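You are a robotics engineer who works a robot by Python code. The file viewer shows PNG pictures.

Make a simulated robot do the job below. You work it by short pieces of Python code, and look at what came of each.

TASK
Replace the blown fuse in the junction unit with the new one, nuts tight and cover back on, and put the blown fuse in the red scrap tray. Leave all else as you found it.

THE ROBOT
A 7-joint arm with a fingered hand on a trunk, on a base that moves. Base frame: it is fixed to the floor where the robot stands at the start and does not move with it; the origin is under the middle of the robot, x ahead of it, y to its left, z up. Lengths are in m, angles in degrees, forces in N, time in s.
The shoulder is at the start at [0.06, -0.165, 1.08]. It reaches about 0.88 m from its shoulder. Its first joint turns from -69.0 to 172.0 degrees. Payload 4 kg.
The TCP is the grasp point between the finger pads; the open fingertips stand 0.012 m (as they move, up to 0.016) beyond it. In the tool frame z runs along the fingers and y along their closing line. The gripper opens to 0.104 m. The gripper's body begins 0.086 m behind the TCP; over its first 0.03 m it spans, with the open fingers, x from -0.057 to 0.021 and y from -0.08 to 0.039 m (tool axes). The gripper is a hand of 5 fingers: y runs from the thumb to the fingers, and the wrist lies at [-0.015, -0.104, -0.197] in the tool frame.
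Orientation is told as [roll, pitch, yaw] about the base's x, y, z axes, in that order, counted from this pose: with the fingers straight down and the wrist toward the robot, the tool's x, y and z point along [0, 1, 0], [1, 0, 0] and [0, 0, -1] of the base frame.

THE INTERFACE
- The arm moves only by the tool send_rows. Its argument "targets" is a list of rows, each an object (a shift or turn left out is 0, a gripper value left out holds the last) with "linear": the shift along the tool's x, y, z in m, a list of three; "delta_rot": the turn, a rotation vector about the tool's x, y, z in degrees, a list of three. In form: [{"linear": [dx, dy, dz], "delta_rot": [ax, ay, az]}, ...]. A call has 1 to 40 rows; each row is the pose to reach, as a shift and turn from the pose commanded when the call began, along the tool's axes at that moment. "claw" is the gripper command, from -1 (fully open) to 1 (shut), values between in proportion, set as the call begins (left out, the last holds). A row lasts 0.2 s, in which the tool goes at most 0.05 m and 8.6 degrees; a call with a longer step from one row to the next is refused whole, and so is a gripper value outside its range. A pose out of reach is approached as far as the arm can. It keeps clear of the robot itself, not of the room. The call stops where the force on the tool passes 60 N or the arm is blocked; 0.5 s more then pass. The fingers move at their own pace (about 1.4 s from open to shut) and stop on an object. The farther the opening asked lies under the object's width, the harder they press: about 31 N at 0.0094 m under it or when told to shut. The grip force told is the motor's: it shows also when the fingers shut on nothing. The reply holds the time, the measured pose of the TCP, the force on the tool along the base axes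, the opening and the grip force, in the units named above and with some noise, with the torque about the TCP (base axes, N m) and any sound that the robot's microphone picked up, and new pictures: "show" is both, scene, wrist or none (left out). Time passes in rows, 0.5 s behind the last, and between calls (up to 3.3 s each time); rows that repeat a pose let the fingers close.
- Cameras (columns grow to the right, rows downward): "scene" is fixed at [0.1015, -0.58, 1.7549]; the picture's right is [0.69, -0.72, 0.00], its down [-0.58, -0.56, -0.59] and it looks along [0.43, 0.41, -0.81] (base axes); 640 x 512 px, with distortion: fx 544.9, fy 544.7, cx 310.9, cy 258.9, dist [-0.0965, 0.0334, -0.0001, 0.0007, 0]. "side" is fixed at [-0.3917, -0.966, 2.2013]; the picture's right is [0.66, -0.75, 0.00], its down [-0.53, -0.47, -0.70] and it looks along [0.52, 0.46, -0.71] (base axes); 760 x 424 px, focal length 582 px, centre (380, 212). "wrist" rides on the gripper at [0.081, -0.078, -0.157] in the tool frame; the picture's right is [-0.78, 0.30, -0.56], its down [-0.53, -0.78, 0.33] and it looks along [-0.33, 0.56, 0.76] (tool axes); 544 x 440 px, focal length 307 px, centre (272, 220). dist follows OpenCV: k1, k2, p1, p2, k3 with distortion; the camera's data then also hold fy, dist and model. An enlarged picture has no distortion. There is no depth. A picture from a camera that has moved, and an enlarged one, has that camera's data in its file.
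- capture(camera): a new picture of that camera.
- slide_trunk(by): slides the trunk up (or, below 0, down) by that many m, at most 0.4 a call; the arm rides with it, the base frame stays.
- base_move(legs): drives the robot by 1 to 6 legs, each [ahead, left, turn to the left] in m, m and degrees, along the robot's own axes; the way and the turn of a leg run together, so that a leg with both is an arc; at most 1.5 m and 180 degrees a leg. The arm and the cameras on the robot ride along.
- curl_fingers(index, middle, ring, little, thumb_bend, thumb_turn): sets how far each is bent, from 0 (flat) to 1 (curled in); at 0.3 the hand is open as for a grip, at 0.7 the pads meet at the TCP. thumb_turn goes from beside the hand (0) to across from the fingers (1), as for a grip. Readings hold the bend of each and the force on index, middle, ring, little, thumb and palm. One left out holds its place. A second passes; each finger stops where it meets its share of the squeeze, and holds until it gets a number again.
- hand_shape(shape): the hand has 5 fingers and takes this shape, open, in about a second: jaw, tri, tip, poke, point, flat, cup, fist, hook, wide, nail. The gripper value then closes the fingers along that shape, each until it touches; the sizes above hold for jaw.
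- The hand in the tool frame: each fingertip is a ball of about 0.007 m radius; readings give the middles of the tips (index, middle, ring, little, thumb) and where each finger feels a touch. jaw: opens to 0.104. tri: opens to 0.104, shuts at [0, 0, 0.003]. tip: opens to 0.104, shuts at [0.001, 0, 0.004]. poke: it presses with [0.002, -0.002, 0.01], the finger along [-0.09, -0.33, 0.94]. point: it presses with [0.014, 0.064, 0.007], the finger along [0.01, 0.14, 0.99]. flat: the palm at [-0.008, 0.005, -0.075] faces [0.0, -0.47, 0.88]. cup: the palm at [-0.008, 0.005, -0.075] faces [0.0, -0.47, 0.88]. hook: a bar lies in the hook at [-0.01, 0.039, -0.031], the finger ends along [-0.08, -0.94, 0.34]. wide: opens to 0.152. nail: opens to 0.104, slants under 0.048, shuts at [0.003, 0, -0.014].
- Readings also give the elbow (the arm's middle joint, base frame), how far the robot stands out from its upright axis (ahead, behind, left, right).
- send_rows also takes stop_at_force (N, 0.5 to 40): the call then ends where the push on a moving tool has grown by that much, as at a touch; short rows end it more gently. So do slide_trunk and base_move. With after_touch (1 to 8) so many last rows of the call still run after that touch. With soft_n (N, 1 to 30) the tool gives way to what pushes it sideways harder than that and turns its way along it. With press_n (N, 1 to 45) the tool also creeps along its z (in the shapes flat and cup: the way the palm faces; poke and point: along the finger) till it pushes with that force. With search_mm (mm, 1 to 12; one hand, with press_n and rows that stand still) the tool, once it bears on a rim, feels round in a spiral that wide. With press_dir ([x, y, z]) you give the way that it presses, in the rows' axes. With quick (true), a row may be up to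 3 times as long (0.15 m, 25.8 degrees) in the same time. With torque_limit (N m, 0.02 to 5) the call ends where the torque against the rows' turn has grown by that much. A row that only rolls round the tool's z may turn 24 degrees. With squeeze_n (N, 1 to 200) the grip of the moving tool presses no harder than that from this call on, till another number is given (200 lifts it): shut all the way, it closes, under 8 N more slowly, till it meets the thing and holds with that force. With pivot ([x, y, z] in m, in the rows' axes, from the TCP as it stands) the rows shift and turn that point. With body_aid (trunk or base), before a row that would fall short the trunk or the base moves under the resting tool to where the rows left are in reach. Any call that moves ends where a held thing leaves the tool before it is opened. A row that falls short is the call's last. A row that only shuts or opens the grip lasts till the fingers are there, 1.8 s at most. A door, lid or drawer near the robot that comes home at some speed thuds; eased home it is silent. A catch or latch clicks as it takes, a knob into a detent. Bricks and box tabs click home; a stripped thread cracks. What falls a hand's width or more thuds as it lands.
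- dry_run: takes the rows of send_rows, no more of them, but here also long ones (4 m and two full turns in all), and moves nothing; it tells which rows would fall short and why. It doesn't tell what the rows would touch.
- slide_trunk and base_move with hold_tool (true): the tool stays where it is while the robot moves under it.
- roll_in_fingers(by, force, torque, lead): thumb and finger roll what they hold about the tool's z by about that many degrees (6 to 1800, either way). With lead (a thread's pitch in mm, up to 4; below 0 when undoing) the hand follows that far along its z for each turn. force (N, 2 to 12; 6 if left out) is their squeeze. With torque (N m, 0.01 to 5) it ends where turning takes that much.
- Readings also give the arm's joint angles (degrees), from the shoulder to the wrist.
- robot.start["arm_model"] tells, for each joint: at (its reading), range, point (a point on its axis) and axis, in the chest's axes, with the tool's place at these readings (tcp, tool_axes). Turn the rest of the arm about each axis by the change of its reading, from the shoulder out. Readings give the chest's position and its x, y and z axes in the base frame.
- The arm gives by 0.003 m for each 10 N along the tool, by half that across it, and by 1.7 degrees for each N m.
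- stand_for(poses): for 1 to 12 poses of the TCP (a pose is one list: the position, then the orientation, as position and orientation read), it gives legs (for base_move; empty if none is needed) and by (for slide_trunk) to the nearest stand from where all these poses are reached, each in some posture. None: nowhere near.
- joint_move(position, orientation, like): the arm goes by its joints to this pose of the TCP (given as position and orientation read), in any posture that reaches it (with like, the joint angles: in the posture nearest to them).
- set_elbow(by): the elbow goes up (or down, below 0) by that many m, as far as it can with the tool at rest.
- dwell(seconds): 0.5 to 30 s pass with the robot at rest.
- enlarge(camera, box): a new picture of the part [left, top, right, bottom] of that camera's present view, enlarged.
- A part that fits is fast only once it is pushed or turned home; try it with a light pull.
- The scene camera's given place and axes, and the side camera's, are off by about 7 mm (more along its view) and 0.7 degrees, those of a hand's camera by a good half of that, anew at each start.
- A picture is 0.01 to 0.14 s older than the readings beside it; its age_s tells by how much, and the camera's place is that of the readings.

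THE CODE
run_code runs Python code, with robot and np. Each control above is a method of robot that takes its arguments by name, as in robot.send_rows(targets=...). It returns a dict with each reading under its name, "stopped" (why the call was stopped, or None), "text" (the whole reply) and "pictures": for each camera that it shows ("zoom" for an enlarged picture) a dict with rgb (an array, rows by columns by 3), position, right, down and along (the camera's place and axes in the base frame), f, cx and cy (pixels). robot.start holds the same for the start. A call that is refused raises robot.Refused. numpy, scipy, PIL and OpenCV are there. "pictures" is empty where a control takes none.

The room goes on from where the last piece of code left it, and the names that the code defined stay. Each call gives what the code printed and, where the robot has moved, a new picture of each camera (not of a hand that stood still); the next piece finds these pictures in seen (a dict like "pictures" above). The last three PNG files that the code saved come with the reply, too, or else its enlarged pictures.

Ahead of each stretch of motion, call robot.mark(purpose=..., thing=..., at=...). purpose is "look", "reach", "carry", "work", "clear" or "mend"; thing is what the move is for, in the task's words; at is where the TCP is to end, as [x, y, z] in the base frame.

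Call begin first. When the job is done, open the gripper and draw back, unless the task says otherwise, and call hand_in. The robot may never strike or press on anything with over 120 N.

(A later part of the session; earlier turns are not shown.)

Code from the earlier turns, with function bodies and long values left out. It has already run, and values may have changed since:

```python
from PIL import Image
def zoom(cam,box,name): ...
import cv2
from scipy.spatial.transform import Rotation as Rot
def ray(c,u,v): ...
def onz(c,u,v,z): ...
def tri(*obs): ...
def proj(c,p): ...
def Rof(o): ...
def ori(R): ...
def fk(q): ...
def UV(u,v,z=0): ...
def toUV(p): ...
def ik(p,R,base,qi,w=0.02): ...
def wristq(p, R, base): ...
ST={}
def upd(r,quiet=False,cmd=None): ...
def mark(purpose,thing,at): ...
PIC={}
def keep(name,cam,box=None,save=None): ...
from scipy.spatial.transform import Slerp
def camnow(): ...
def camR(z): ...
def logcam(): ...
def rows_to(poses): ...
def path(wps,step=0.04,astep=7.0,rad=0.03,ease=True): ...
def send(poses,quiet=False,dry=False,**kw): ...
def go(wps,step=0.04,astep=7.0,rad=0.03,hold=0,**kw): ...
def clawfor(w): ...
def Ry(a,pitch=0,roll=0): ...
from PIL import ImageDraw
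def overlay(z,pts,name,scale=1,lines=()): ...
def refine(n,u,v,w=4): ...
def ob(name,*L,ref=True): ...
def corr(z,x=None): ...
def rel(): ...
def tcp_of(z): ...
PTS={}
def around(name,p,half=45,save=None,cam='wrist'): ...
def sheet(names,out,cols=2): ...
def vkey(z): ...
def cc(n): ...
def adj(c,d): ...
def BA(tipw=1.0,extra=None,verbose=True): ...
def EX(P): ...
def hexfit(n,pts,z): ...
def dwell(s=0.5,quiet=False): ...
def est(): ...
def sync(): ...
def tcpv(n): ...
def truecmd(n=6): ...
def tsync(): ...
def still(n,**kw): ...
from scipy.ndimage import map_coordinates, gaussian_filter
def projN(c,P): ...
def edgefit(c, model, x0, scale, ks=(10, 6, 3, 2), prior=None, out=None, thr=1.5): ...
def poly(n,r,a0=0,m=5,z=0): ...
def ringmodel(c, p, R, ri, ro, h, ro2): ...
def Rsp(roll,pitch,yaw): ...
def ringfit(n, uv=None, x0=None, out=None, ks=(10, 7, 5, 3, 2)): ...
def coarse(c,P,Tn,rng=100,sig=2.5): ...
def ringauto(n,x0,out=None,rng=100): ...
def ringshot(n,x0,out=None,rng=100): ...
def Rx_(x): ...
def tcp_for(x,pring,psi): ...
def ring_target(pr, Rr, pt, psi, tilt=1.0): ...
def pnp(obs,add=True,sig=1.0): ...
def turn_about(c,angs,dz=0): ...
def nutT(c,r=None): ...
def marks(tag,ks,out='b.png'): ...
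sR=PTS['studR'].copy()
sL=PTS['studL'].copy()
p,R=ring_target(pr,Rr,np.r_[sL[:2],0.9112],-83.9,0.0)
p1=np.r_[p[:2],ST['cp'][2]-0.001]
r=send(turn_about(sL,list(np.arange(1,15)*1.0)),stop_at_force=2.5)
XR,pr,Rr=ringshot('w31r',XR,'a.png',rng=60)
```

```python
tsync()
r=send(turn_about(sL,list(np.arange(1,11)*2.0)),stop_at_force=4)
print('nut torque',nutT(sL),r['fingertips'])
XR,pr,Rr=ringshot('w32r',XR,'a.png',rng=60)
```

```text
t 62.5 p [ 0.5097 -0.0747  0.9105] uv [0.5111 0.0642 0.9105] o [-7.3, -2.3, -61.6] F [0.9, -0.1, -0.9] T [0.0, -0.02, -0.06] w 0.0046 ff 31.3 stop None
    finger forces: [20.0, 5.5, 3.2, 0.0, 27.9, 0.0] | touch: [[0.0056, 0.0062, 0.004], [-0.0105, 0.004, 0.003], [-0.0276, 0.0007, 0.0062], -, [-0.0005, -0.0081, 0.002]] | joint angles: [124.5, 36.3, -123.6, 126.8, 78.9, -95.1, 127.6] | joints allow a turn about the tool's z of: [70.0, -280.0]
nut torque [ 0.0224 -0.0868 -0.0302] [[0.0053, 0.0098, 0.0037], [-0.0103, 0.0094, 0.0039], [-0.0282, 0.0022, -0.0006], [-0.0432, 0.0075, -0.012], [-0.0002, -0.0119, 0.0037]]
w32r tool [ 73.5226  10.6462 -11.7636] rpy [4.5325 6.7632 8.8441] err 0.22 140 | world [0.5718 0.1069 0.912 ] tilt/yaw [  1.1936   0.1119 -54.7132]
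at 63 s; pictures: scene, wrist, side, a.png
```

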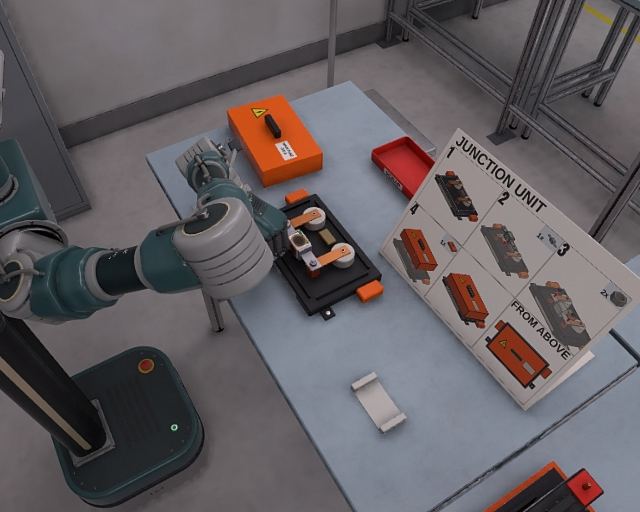

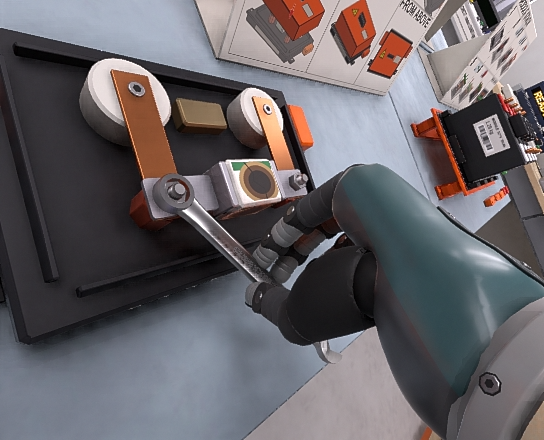

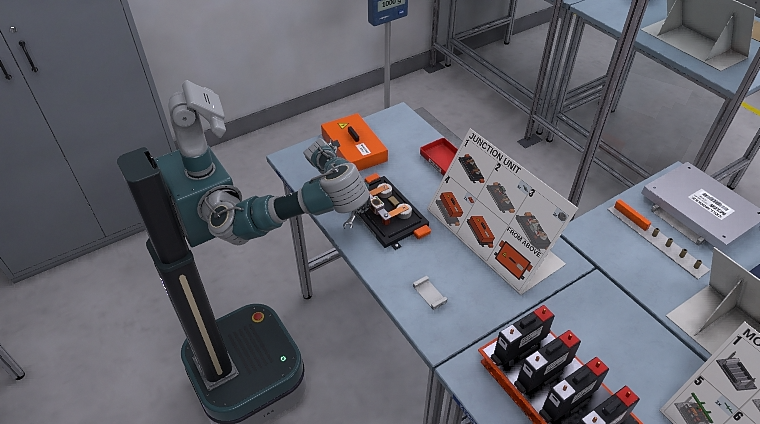

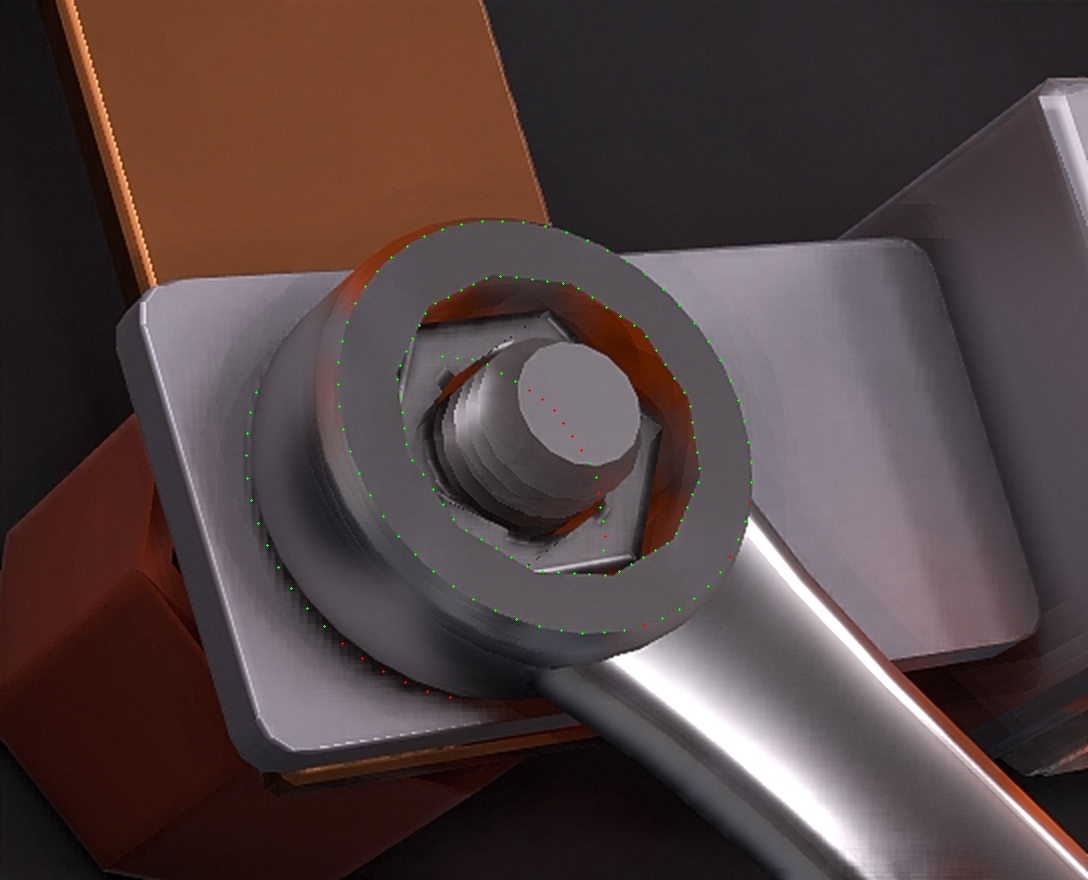

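```python
RING_HOME=UV(0.535,-0.212,0.8733)
p,R=tcp_for(XR,RING_HOME+[0,0,0.012],0)
mark('carry','spanner',p-[0,0,0.012])
p0=ST['cp'].copy();R0_=ST['cR'].copy()
r=send([(p0+[0,0,dz],R0_) for dz in (0.002,0.006,0.013,0.022,0.032)])
XR,pr,Rr=ringshot('w33r',XR,None,rng=90)
if pr[2]>0.935:
    p,R=tcp_for(XR,RING_HOME+[0,0,0.014],0)
    r=go([(UV(0.50,-0.05,0.955),Slerp([0,1],Rot.from_matrix([ST['cR'],R]))(0.35).as_matrix()),(p+[0,0,0.04],R),(p,R)],step=0.035,rad=0.025,hold=1)
    XR,pr,Rr=ringshot('w34r',XR,'a.png',rng=90)
```

```text
t 63.9 p [ 0.5108 -0.0759  0.9415] uv [0.5125 0.0634 0.9415] o [-7.4, -2.2, -61.4] F [-0.1, 0.3, -1.0] T [-0.01, -0.04, 0.0] w 0.0046 ff 31.3 stop None
    finger forces: [19.1, 5.0, 5.4, 0.1, 28.7, 0.0] | touch: [[0.0054, 0.0063, 0.0039], [-0.0097, 0.0043, 0.0044], [-0.0312, 0.0012, 0.0055], -, [0.0001, -0.0081, 0.0032]] | joint angles: [128.5, 37.2, -121.8, 125.9, 82.8, -96.6, 123.8] | joints allow a turn about the tool's z of: [80.0, -270.0]
w33r tool [73.4474 10.8877 -9.2533] rpy [3.0445 5.9766 8.3005] err 0.29 156 | world [0.5729 0.1068 0.9432] tilt/yaw [ -0.2818   0.9236 -54.2222]
t 67.6 p [ 0.4403 -0.4197  0.8876] uv [ 0.5364 -0.2868  0.8876] o [-6.4, -2.2, -7.0] F [0.1, 0.5, -0.7] T [0.0, -0.03, 0.0] w 0.0046 ff 30.6 stop None
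    finger forces: [18.3, 5.6, 5.1, 0.1, 28.9, 0.0] | touch: [[0.0063, 0.0062, 0.0044], [-0.0096, 0.0043, 0.0037], [-0.0246, 0.0029, 0.0057], -, [-0.0011, -0.0082, 0.0039]] | joint angles: [127.2, 98.0, -121.7, 98.7, 84.4, -56.3, -8.1] | joints allow a turn about the tool's z of: [170.0, -160.0]
w34r tool [ 73.5695   8.12   -11.5284] rpy [3.7078 7.3547 6.1077] err 0.3 155 | world [ 0.5319 -0.2111  0.889 ] tilt/yaw [ 1.0138 -1.1922  2.3958]
at 68 s; pictures: scene, wrist, side, a.png
```

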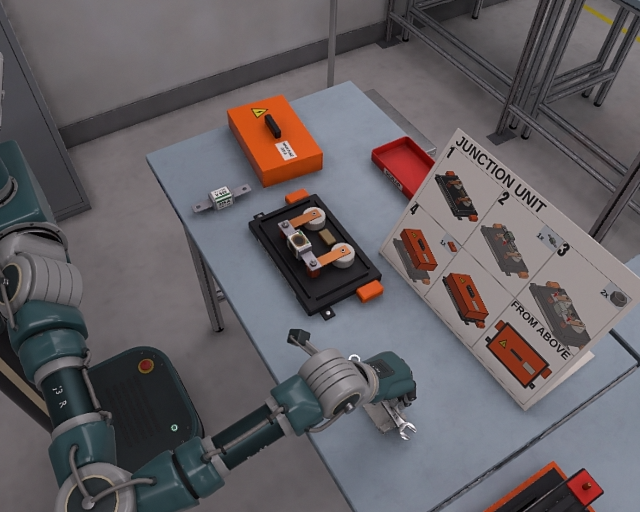

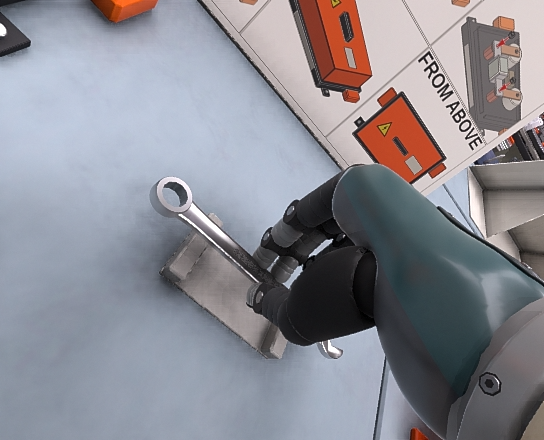

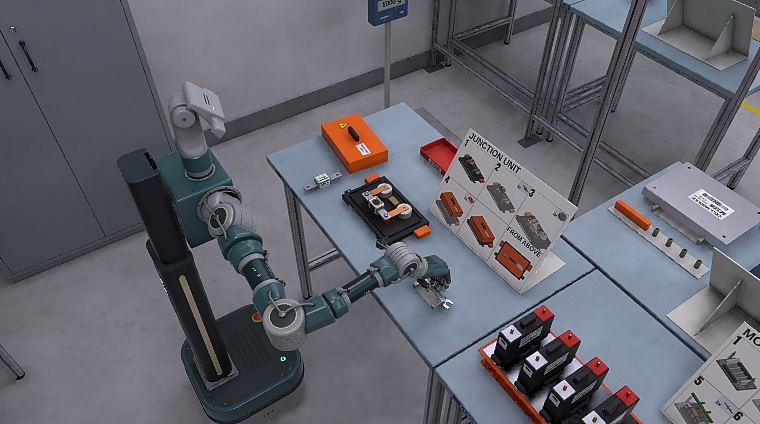

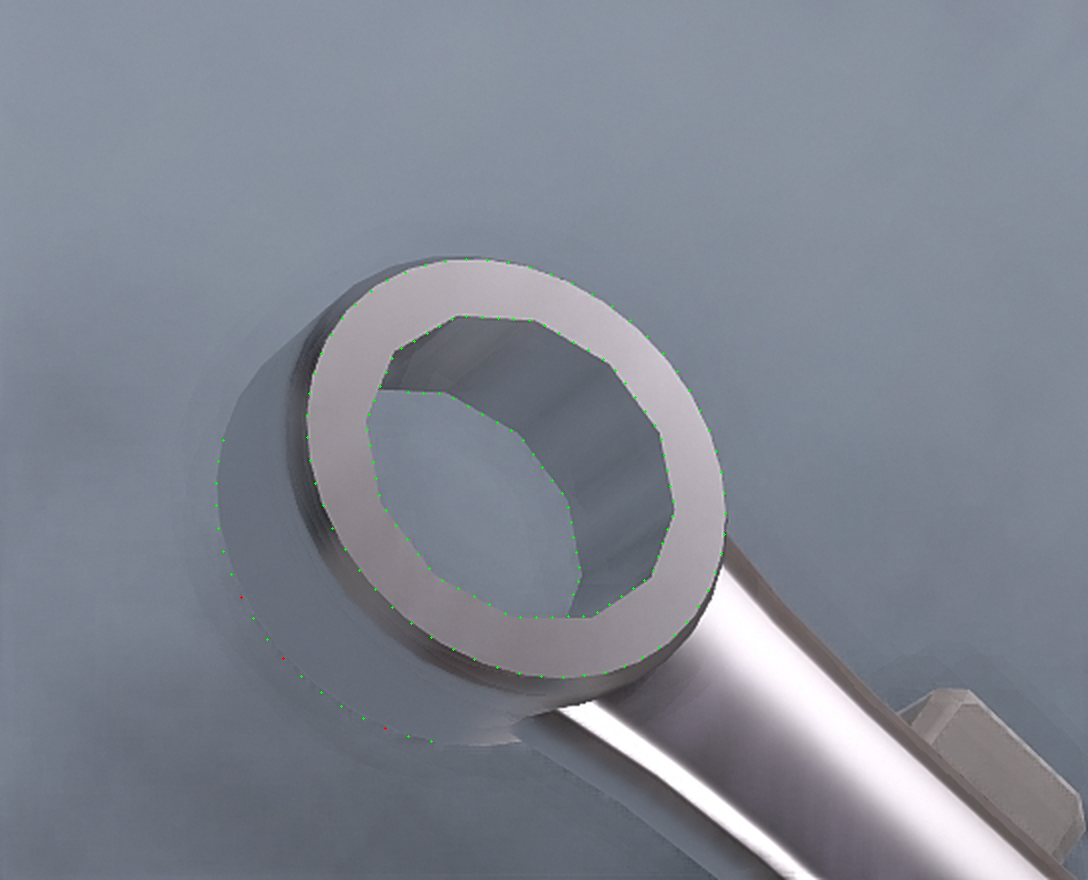

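```python
tsync()
p,R=ring_target(pr,Rr,RING_HOME+[0,0,-0.002],0.5,0.6)
p1=p+[0,0,0.008]
r=send([((ST['cp']+p1)/2,R),(p1,R)]+[(p1+(p-p1)*t,R) for t in (0.25,0.5,0.75,1.0)],stop_at_force=2.0)
XR,pr,Rr=ringshot('w35r',XR,None,rng=90)
if pr[2]<0.8755:
    mark('clear','spanner',ST['cp']+[0,0,0.06])
    r=still(2,claw=clawfor(0.03))
    x,pr,Rr=ringshot('w36r',XR,'a.png',rng=120)
```

```text
t 69.7 p [ 0.4397 -0.4208  0.8719] uv [ 0.5362 -0.288   0.8719] o [-7.2, -2.3, -8.8] F [-0.6, -0.9, 0.3] T [0.0, 0.0, 0.0] w 0.0046 ff 30.7 stop stopped in row 6: the force on the tool changed by as much as was asked; the commanded pose now lies on the row's line, as far along as the tool got
    finger forces: [18.4, 4.9, 5.1, 0.0, 28.3, 0.0] | touch: [[0.0058, 0.0064, 0.0037], [-0.0095, 0.0041, 0.0049], [-0.0225, 0.0027, 0.006], -, [-0.0001, -0.0078, 0.0026]] | joint angles: [125.3, 98.3, -122.7, 99.5, 81.4, -53.4, -5.0] | joints allow a turn about the tool's z of: [170.0, -160.0] | stopped in row 6: the force on the tool changed by as much as was asked; the commanded pose now lies on the row's line, as far along as the tool got
w35r tool [ 73.7818   9.2502 -10.5555] rpy [3.5224 6.894  6.7465] err 0.28 156 | world [ 0.5382 -0.2127  0.8743] tilt/yaw [ 0.3601  0.0009 -0.015 ]
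t 71.4 p [ 0.4398 -0.4208  0.8719] uv [ 0.5363 -0.288   0.8719] o [-7.2, -2.3, -8.8] F [-0.2, 1.2, 0.7] T [0.01, 0.01, -0.01] w 0.0288 ff 0.0 stop None
    mean force: [-0.04, 0.06, 0.0] | finger forces: [0.0, 0.0, 0.0, 0.1, 0.1, 0.0] | joint angles: [125.4, 98.3, -122.7, 99.5, 81.4, -53.4, -5.0] | joints allow a turn about the tool's z of: [170.0, -160.0]
w36r tool [ 73.5751   9.1355 -10.4032] rpy [3.5456 6.784  6.6468] err 0.28 156 | world [ 0.5381 -0.2129  0.8742] tilt/yaw [0.3773 0.1019 0.0855]
at 71 s; pictures: scene, wrist, side, a.png
```

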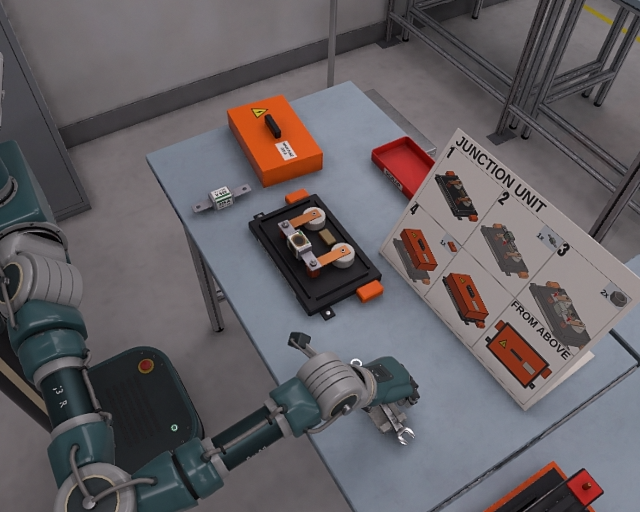

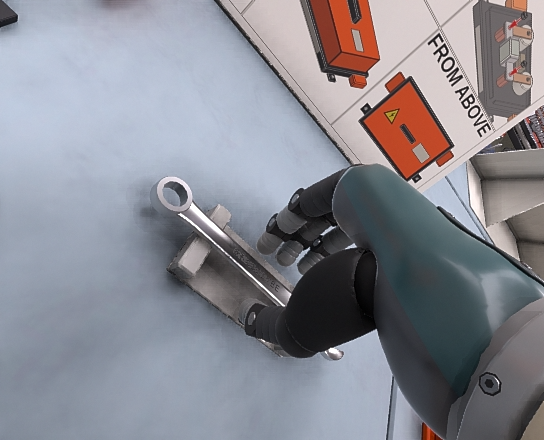

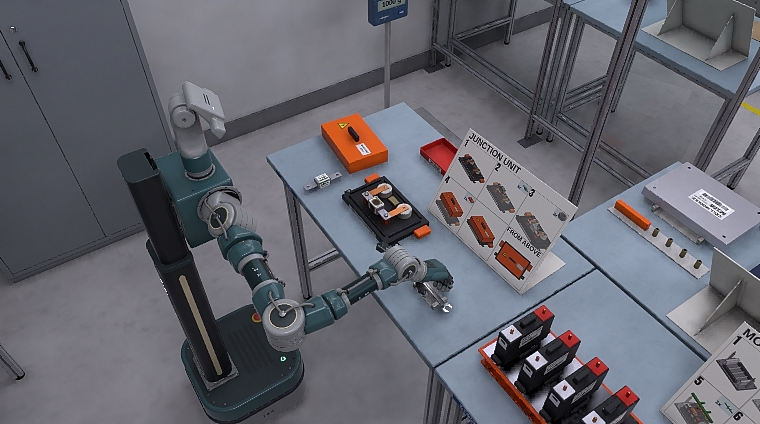

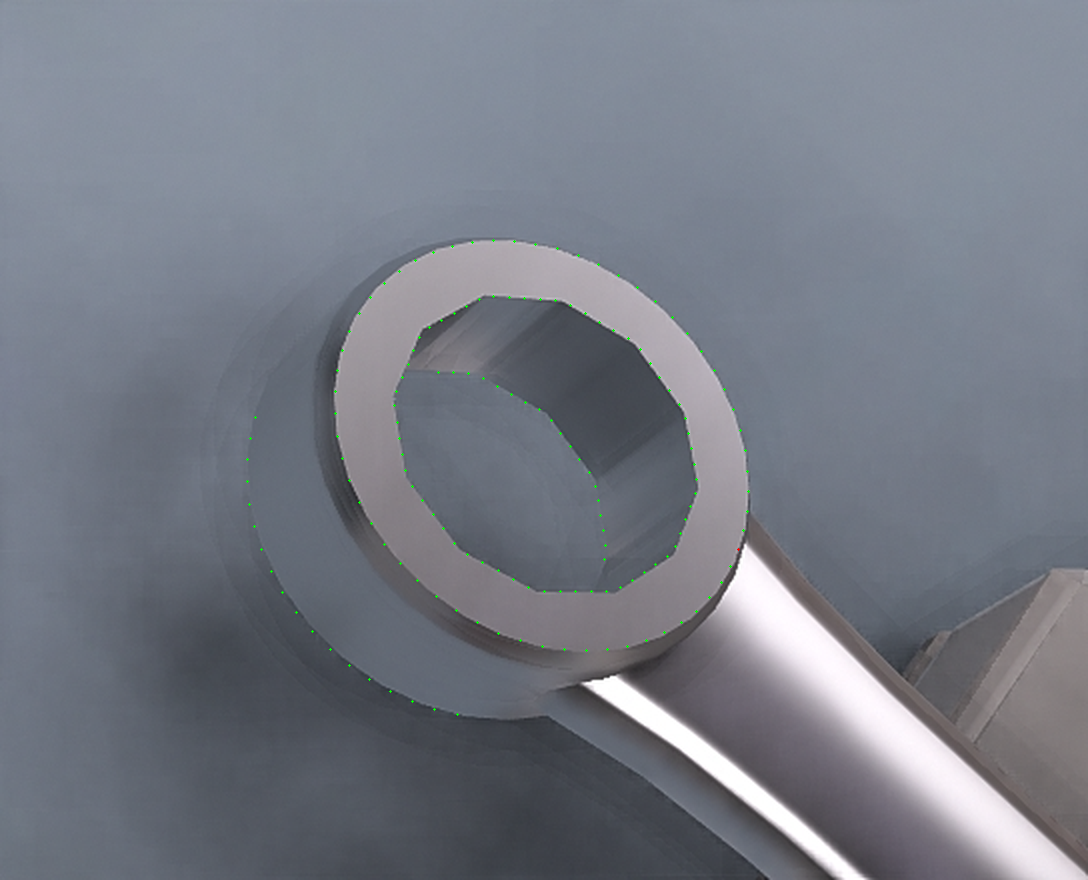

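```python
mark('reach','right nut',np.r_[sR[:2],0.895])
tsync();p0=ST['cp'].copy()
r=go([(p0+[0,0,0.05],ST['cR']),(UV(0.565,-0.05,0.955),Ry(8)),(np.r_[sR[:2],0.945],Ry(10))],step=0.035,rad=0.02)
cmd=(ST['cp'],ST['cR']);r=upd(robot.hand_shape(shape='nail'),cmd=cmd);print(r['fingertips'],r['bend'])
r=go([(np.r_[sR[:2],0.93],Ry(10))],step=0.005,hold=3,claw=clawfor(0.026))
print(r['fingertips'],r['bend'])
keep('w37','wrist');keep('w37m','wrist',[190,190,350,320],'a.png')
```

```text
t 74.7 p [ 0.5498 -0.156   0.9439] uv [ 0.5715 -0.0034  0.9439] o [-0.2, 0.0, -5.2] F [-0.3, -0.3, -0.3] T [0.01, -0.01, 0.01] w 0.0284 ff 0.0 stop None
    finger forces: [0.0, 0.0, 0.0, 0.1, 0.0, 0.1] | joint angles: [124.3, 69.9, -117.5, 120.1, 77.2, -60.5, 44.0] | joints allow a turn about the tool's z of: [150.0, -200.0]
t 75.6 p [ 0.5498 -0.156   0.9439] uv [ 0.5715 -0.0034  0.9439] o [-0.2, 0.0, -5.2] F [-0.2, 0.0, 0.4] T [0.01, 0.01, 0.03] w 0.0942 ff 0.1 stop None
    finger forces: [0.0, 0.1, 0.1, 0.1, 0.1, 0.1] | joint angles: [124.3, 69.9, -117.5, 120.1, 77.2, -60.5, 44.0]
[[0.0006, 0.0562, 0.0033], [-0.008, -0.0037, -0.0428], [-0.0254, -0.0062, -0.0516], [-0.0378, -0.0092, -0.0566], [-0.0005, -0.0589, 0.0007]] [0.32, 0.91, 0.93, 0.93, 0.35, 0.98]
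t 77.7 p [ 0.5485 -0.1569  0.9294] uv [ 0.5705 -0.0046  0.9294] o [-0.2, 0.0, -5.2] F [-0.7, 0.6, -0.5] T [-0.02, 0.0, 0.02] w 0.0263 ff 0.0 stop None
    mean force: [-0.06, -0.18, 0.03] | finger forces: [0.1, 0.0, 0.0, 0.0, 0.0, 0.0] | joint angles: [122.5, 70.3, -118.1, 120.6, 75.0, -59.1, 45.0] | joints allow a turn about the tool's z of: [150.0, -200.0]
[[0.002, 0.0201, -0.014], [-0.0089, -0.0038, -0.0473], [-0.0243, -0.0065, -0.0546], [-0.0366, -0.0075, -0.0607], [0.0021, -0.0209, -0.0146]] [0.71, 0.93, 0.95, 0.96, 0.5, 1.0]
at 78 s; pictures: scene, wrist, side, a.png
```

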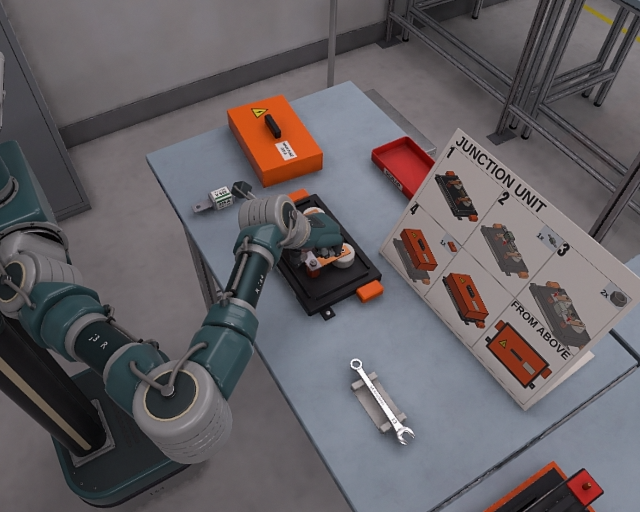

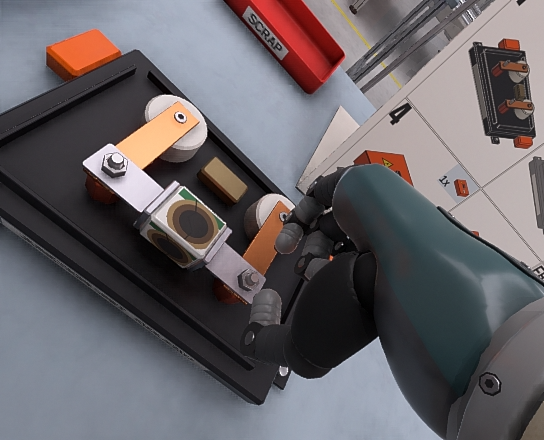

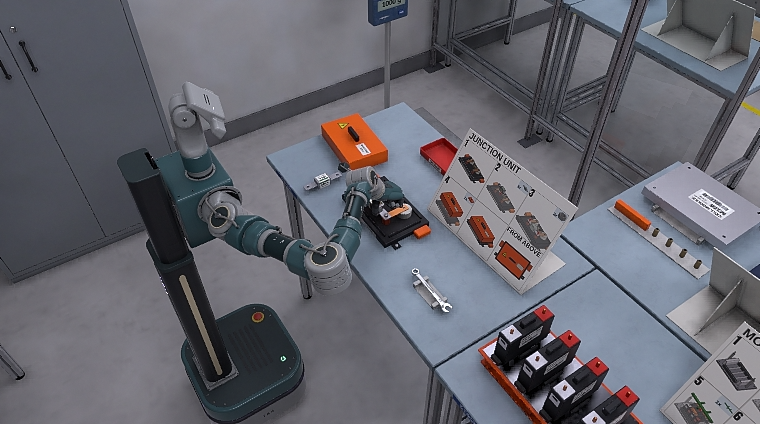

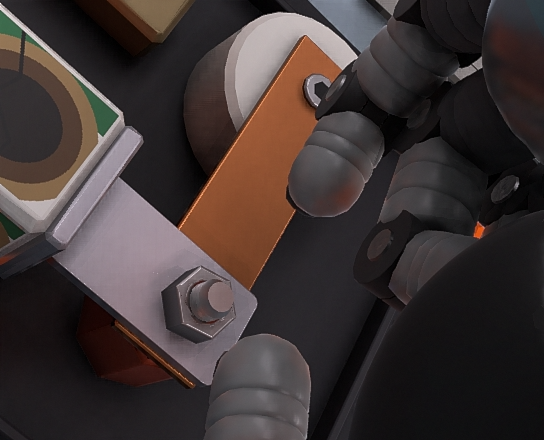

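```python
def find_bolt(n,P):
    c=cc(n);g=gaussian_filter(c['rgb'].astype(float).mean(2),0.8);uv=proj(c,P);rad=c['f']*0.0026/np.linalg.norm(P-c['position'])
    m=(g<62).astype(np.uint8);k,lab,st,cen=cv2.connectedComponentsWithStats(m);best=None
    for i in range(1,k):
        a=st[i,4]/(np.pi*rad*rad);d=np.linalg.norm(cen[i]+0.5-uv)
        if 0.3<a<1.3 and d<45 and st[i,4]/(st[i,2]*st[i,3])>0.55 and (best is None or d<best[0]): best=(d,cen[i]+0.5,a)
    return None if best is None else tuple(best[1])
def find_disc(n,P,r=0.0027,rng=24):
    c=cc(n);A,T=poly(40,r,m=1);d=coarse(c,A+P,T,rng,sig=1.2);p0=onz(c,*(proj(c,P)+d),P[2])
    m=lambda x,_:(poly(40,x[2],m=1)[0]+np.r_[x[:2],P[2]],T,np.ones(40,bool))
    x,e,k=edgefit(c,m,[p0[0],p0[1],r],[1e-3]*3,ks=(3,2,2),prior=lambda y:[(y[2]-r)/0.00005])
    return (tuple(proj(c,np.r_[x[:2],P[2]])) if (e<0.45 and k>=26) else None),x[2],e,k
def locate(tag,ks=('boltL','boltR','studL','studR'),out=None,add=False):
    obs=[];c0=corr(dict(camnow(),cam='wrist'));names=[]
    for k in ks:
        u,v=proj(c0,PTS[k])
        if not(8<u<536 and 8<v<432): continue
        around(tag+k,PTS[k],46);names.append(tag+k)
        uv=find_bolt(tag+k,PTS[k]) if k.startswith('bolt') else find_disc(tag+k,PTS[k])[0]
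        if uv is not None: obs.append((k,tag+k,uv))
    print('found',[o[0] for o in obs])
    if obs: pnp(obs,add=add)
    if out:
        S=Image.new('RGB',(1088,440*((len(names)+1)//2)))
        for i,n in enumerate(names):
            I=Image.fromarray(PIC[n]['rgb']);d=ImageDraw.Draw(I);u,v=proj(cc(n),PTS[n[len(tag):]]);d.line([u-6,v,u+6,v],fill=(0,255,0));d.line([u,v-6,u,v+6],fill=(0,255,0));S.paste(I,(544*(i%2),440*(i//2)))
        S.save(out)
    p,R=tcpv(names[0]);print('tcp',toUV(p),ori(R));return p,R
print(find_disc('w11L',PTS['studL']),find_disc('w29studR',PTS['studR']),find_bolt('w29boltR',PTS['boltR']))
p,R=locate('w37',out='a.png',add=True)
ft=np.array(ST['r']['fingertips']);mid=(ft[0]+ft[4])/2;print('pinch',mid,toUV(p+R@mid))
overlay(cc('w37m'),[p+R@t for t in ft[[0,4]]],'b.png',2)
```

```text
((np.float64(292.2689737349208), np.float64(222.25345186663947)), np.float64(0.0029827888140751785), 0.13, 40) ((np.float64(278.82205372670705), np.float64(222.8040036944144)), np.float64(0.002972317235656425), 0.02, 40) (np.float64(277.67852161785214), np.float64(222.3284518828452))
found ['boltL', 'studL', 'studR']
pnp [-0.0276 -1.1656 -0.3383] [-0.0276 -0.0154  0.0357] res [-0.3 -0.8  0.4  0.9 -0.1 -0.1]
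tcp [ 0.5702 -0.0049  0.9288] [-0.1264  0.1814 -5.1474]
pinch [ 0.002  -0.0004 -0.0143] [ 0.5695 -0.003   0.9431]
at 78 s; pictures: a.png, b.png
```

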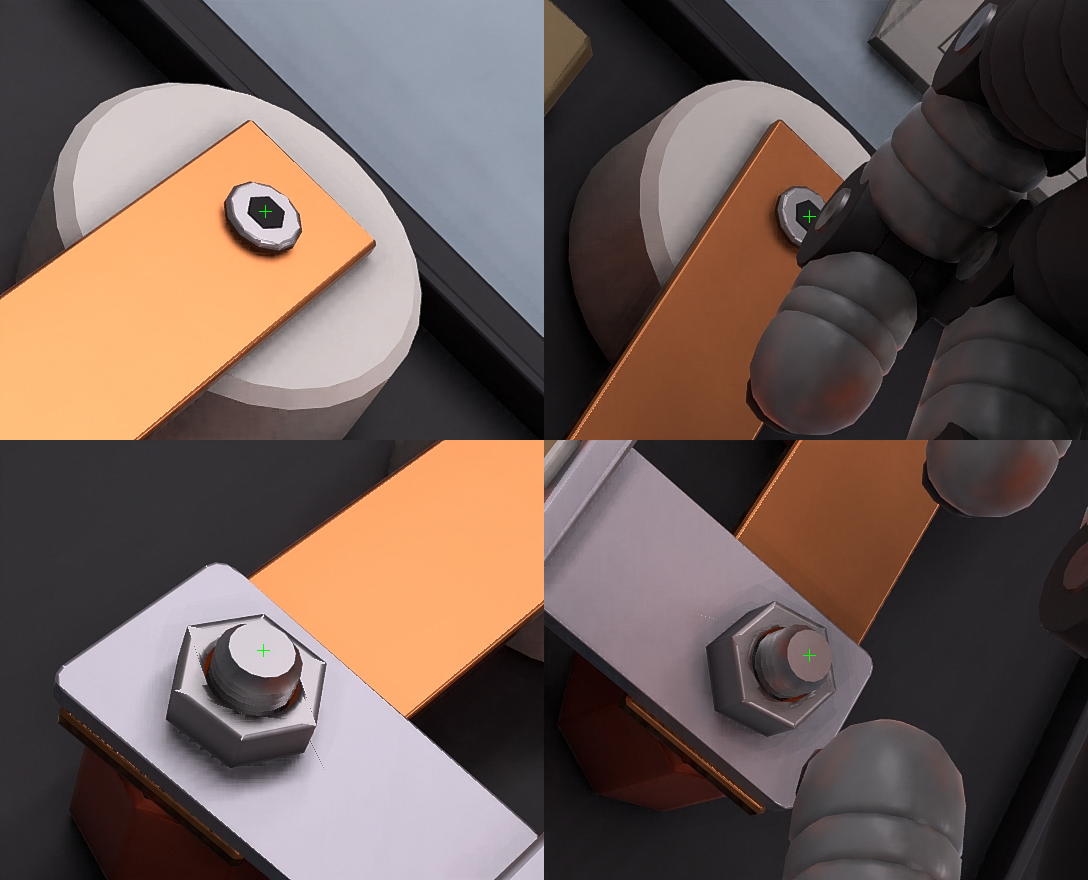

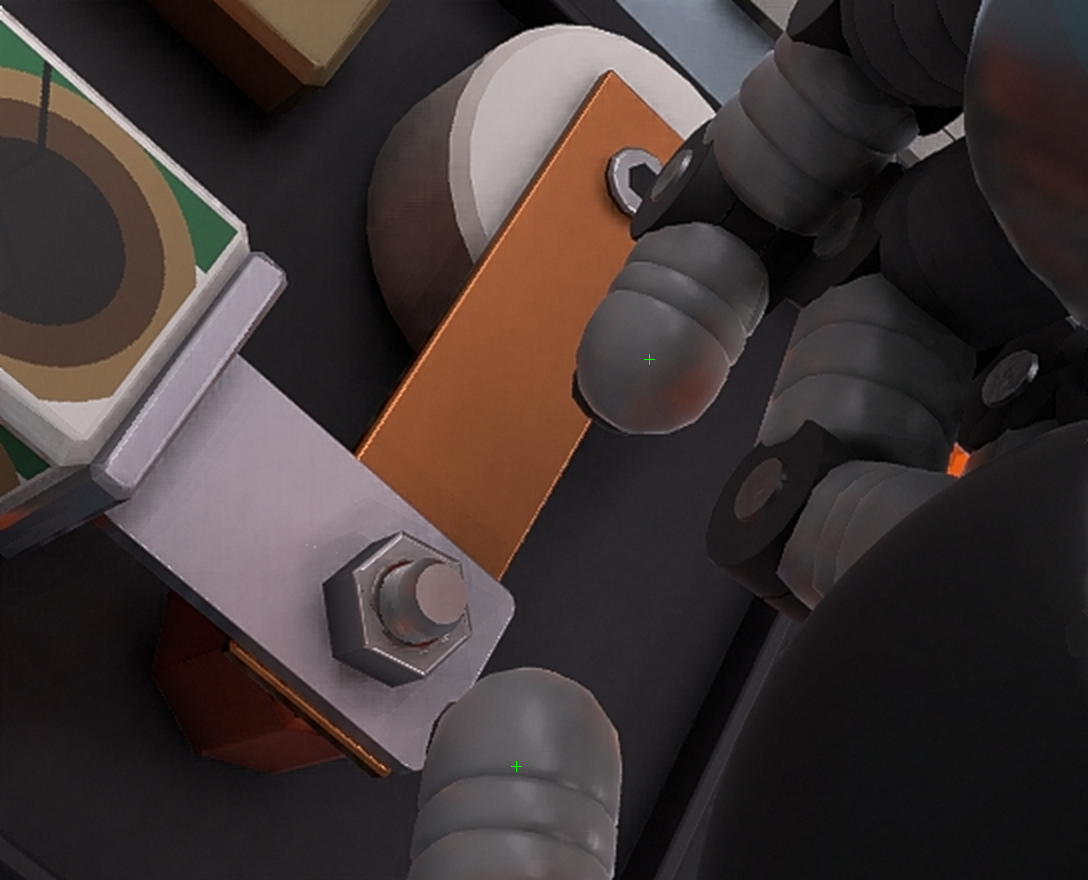

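```python
PIN=np.array([0.0025,0.0,-0.0143])
def shift_for(p,R,pt,off=PIN): return np.array(pt)-(p+R@off)
d=shift_for(p,R,np.r_[sR[:2],0.9100]);p0=ST['cp'].copy();R0_=ST['cR'].copy()
r=send([(p0+d*np.array([a,a,b]),R0_) for a,b in ((0.5,0.2),(1,0.5),(1,0.75),(1,0.9),(1,1),(1,1))],claw=clawfor(0.022))
p,R=locate('w38',('boltL','studL','studR'));ft=np.array(r['fingertips']);print(ft[[0,4]],'pinch',toUV(p+R@PIN))
keep('w38m','wrist',[226,220,336,309],'a.png')
```

```text
t 79.1 p [ 0.5501 -0.1591  0.8959] uv [ 0.5726 -0.0063  0.8959] o [-0.2, 0.0, -5.2] F [0.1, 1.2, -0.2] T [0.03, 0.0, 0.02] w 0.0229 ff 0.1 stop None
    finger forces: [0.0, 0.1, 0.1, 0.0, 0.0, 0.0] | joint angles: [119.0, 70.2, -120.8, 120.6, 69.8, -54.9, 47.4] | joints allow a turn about the tool's z of: [130.0, -200.0]
found ['boltL', 'studL', 'studR']
pnp [-0.0953 -1.6447 -0.6479] [ 0.0046 -0.0374 -0.0067] res [-0.1 -1.1  0.6  0.7 -0.4  0.2]
tcp [ 0.5728 -0.0068  0.8958] [-0.1243  0.1536 -5.1425]
[[ 0.0026  0.018  -0.0137]
 [ 0.0018 -0.0182 -0.0148]] pinch [ 0.5724 -0.0043  0.9101]
at 79 s; pictures: scene, wrist, side, a.png
```

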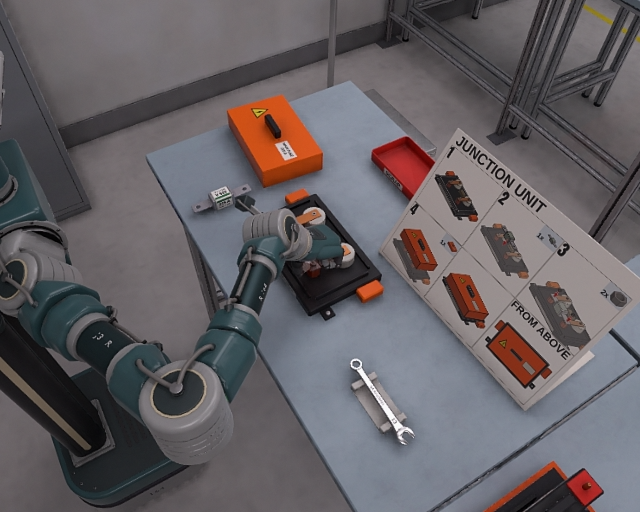

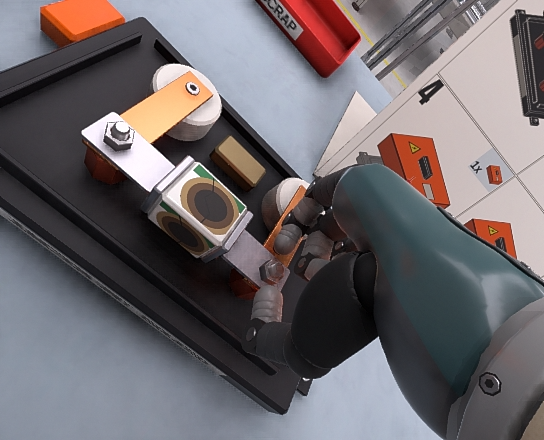

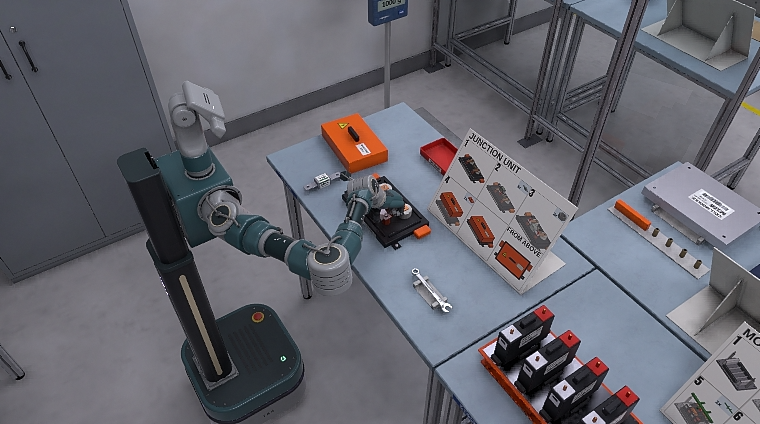

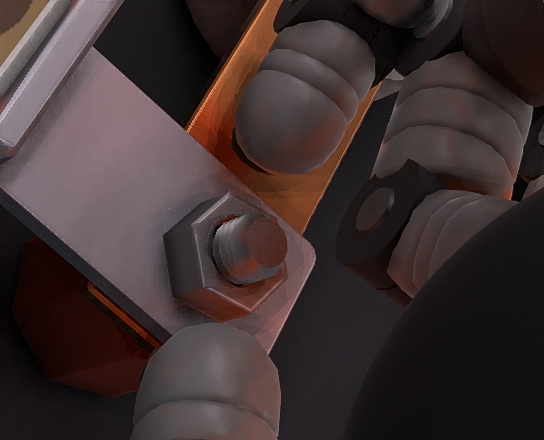

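```python
mark('work','right nut',ST['cp']+[0,0,0.010])
r=upd(robot.roll_in_fingers(by=-600,force=6));print(r['fingertips']);logcam()
keep('w39m','wrist',[226,220,336,309],'a.png')
p,R=locate('w39',('boltL','studL','studR'))
```

```text
t 106.1 p [ 0.5497 -0.1592  0.8975] uv [ 0.5723 -0.0065  0.8975] o [-0.2, 0.0, -5.2] F [-0.4, 0.4, -0.6] T [0.01, 0.01, 0.01] w 0.0154 ff 0.1 stop None
    mean force: [2.02, -0.45, 0.79] | finger forces: [0.1, 0.0, 0.0, 0.0, 0.1, 0.0] | joint angles: [119.0, 70.3, -120.8, 120.7, 69.6, -54.9, 47.5] | fingers rolled: -449.0 | strokes: 12
[[0.0071, 0.0134, -0.0136], [-0.0089, -0.0035, -0.0508], [-0.0232, -0.0073, -0.0591], [-0.0367, -0.0068, -0.0651], [-0.001, -0.0147, -0.0163]]
found ['boltL', 'studL']
pnp [-1.104  -0.0733 -0.308 ] [-0.0021 -0.0056  0.1023] res [-0.3 -1.3  0.2  1. ]
tcp [ 0.5723 -0.0068  0.8954] [-0.2428  0.162  -5.1583]
at 106 s; pictures: scene, wrist, side, a.png
```

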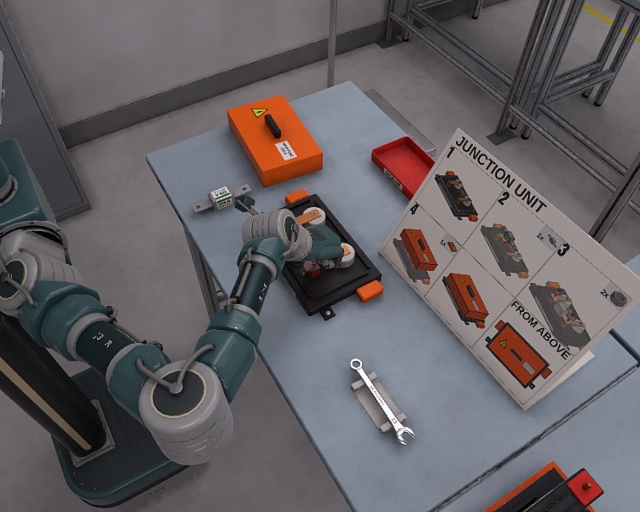

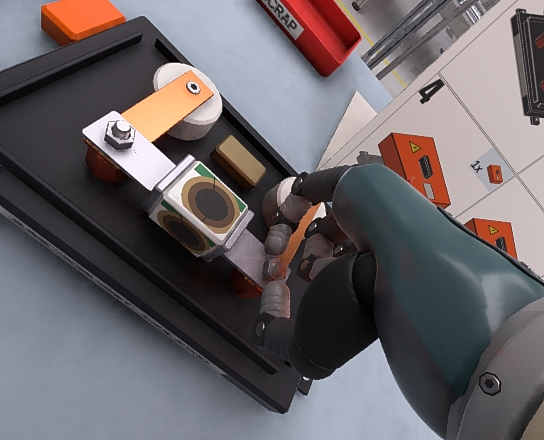

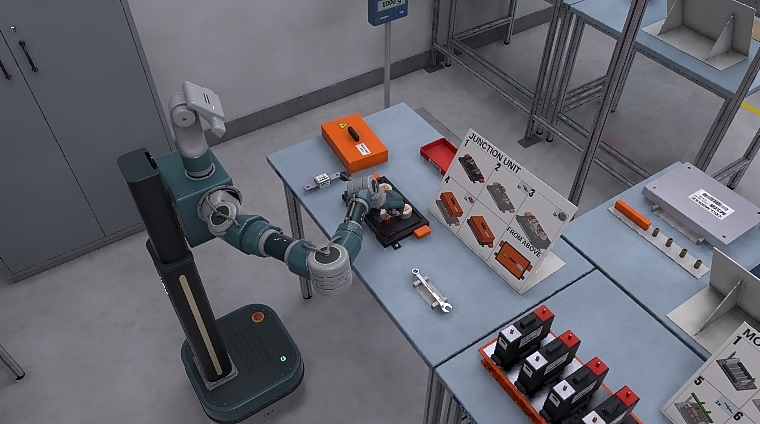

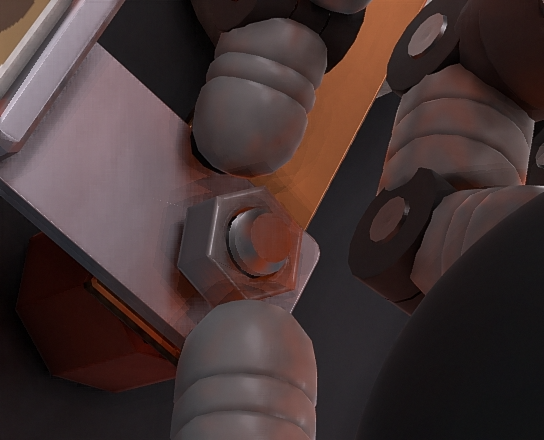

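```python
def axis_z(n,uv,s,rad):
    c=cc(n);zs_=np.linspace(0.895,0.925,601);P=np.array([onz(c,*uv,z) for z in zs_]);d=np.linalg.norm(P[:,:2]-s[:2],axis=1)-rad
    i=np.where(d[1:]*d[:-1]<0)[0];return [(round(zs_[j],4),round(float(np.degrees(np.arctan2(*(toUV(P[j])-toUV(s))[1::-1]))),1)) for j in i]
print('before',[axis_z('w38m',uv,sR,0.0075) for uv in [(163,233),(175,294),(225,321)]],[axis_z('w38m',uv,sR,0.0073) for uv in [(192,226),(204,287),(227,192)]])
print('after',[axis_z('w39m',uv,sR,0.0075) for uv in [(189,207),(179,265)]],[axis_z('w39m',uv,sR,0.0073) for uv in [(217,197),(211,257),(263,188)]])
def hexlines(s,z,a,h=0.0065,r=0.0075):
    u=toUV(s);return [[UV(u[0]+r*np.cos(t),u[1]+r*np.sin(t),zz) for t in np.radians(a+60*np.arange(7))] for zz in (z,z-h)]
overlay(cc('w39m'),[sR],'a.png',2,lines=hexlines(sR,0.9115,8))
```

```text
before [[(np.float64(0.9026), 100.6)], [(np.float64(0.9035), 161.5)], [(np.float64(0.8999), -116.9), (np.float64(0.9044), -141.4)]] [[(np.float64(0.909), 104.4)], [(np.float64(0.9092), 164.3)], [(np.float64(0.9096), 50.0), (np.float64(0.9123), 66.4)]]
after [[(np.float64(0.898), 38.8), (np.float64(0.9049), 77.4)], [(np.float64(0.9056), 139.2)]] [[(np.float64(0.9046), 39.8), (np.float64(0.9106), 76.2)], [(np.float64(0.912), 141.9)], [(np.float64(0.9112), 21.7), (np.float64(0.9218), 93.2)]]
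at 106 s; pictures: a.png
```

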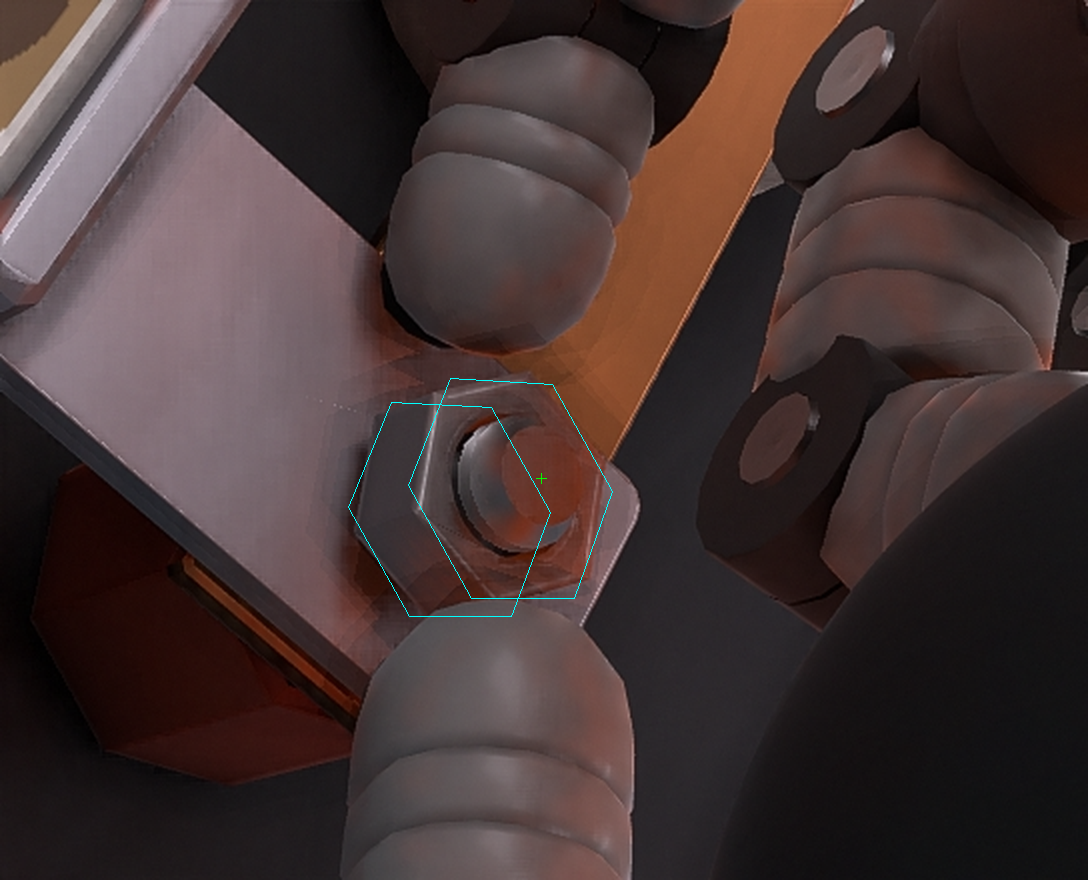

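```python
r=upd(robot.roll_in_fingers(by=-1100,force=6,lead=-1.25));print(r['fingertips']);logcam()
keep('w40m','wrist',[226,220,336,309],'a.png')
p,R=locate('w40',('boltL','studL','studR'))
```

```text
t 124.2 p [ 0.5509 -0.153   0.904 ] uv [ 0.5718 -0.0002  0.904 ] o [-0.3, -1.2, -6.6] F [-1.4, 1.0, -1.6] T [0.0, 0.0, -0.01] w 0.0 ff 6.7 stop the grip shut on nothing
    mean force: [-2.43, 1.85, 0.04] | finger forces: [0.0, 0.1, 0.0, 0.1, 0.0, 0.0] | joint angles: [110.8, 71.3, -110.1, 122.4, 66.6, -59.2, 49.8] | fingers rolled: -59.0 | strokes: 1 | stopped: the grip shut on nothing
[[0.0052, -0.0002, -0.0158], [-0.0086, -0.0023, -0.0598], [-0.0247, -0.0047, -0.0665], [-0.0366, -0.005, -0.0706], [0.0034, -0.0109, -0.0152]]
found ['boltL', 'studL']
pnp [-0.4608  0.3243 -0.2408] [0.0184 0.0006 0.1069] res [-0.5 -0.8  0.2  0.6]
tcp [ 0.5713 -0.0007  0.9029] [-0.4485 -1.2169 -6.5541]
at 124 s; pictures: scene, wrist, side, a.png
```

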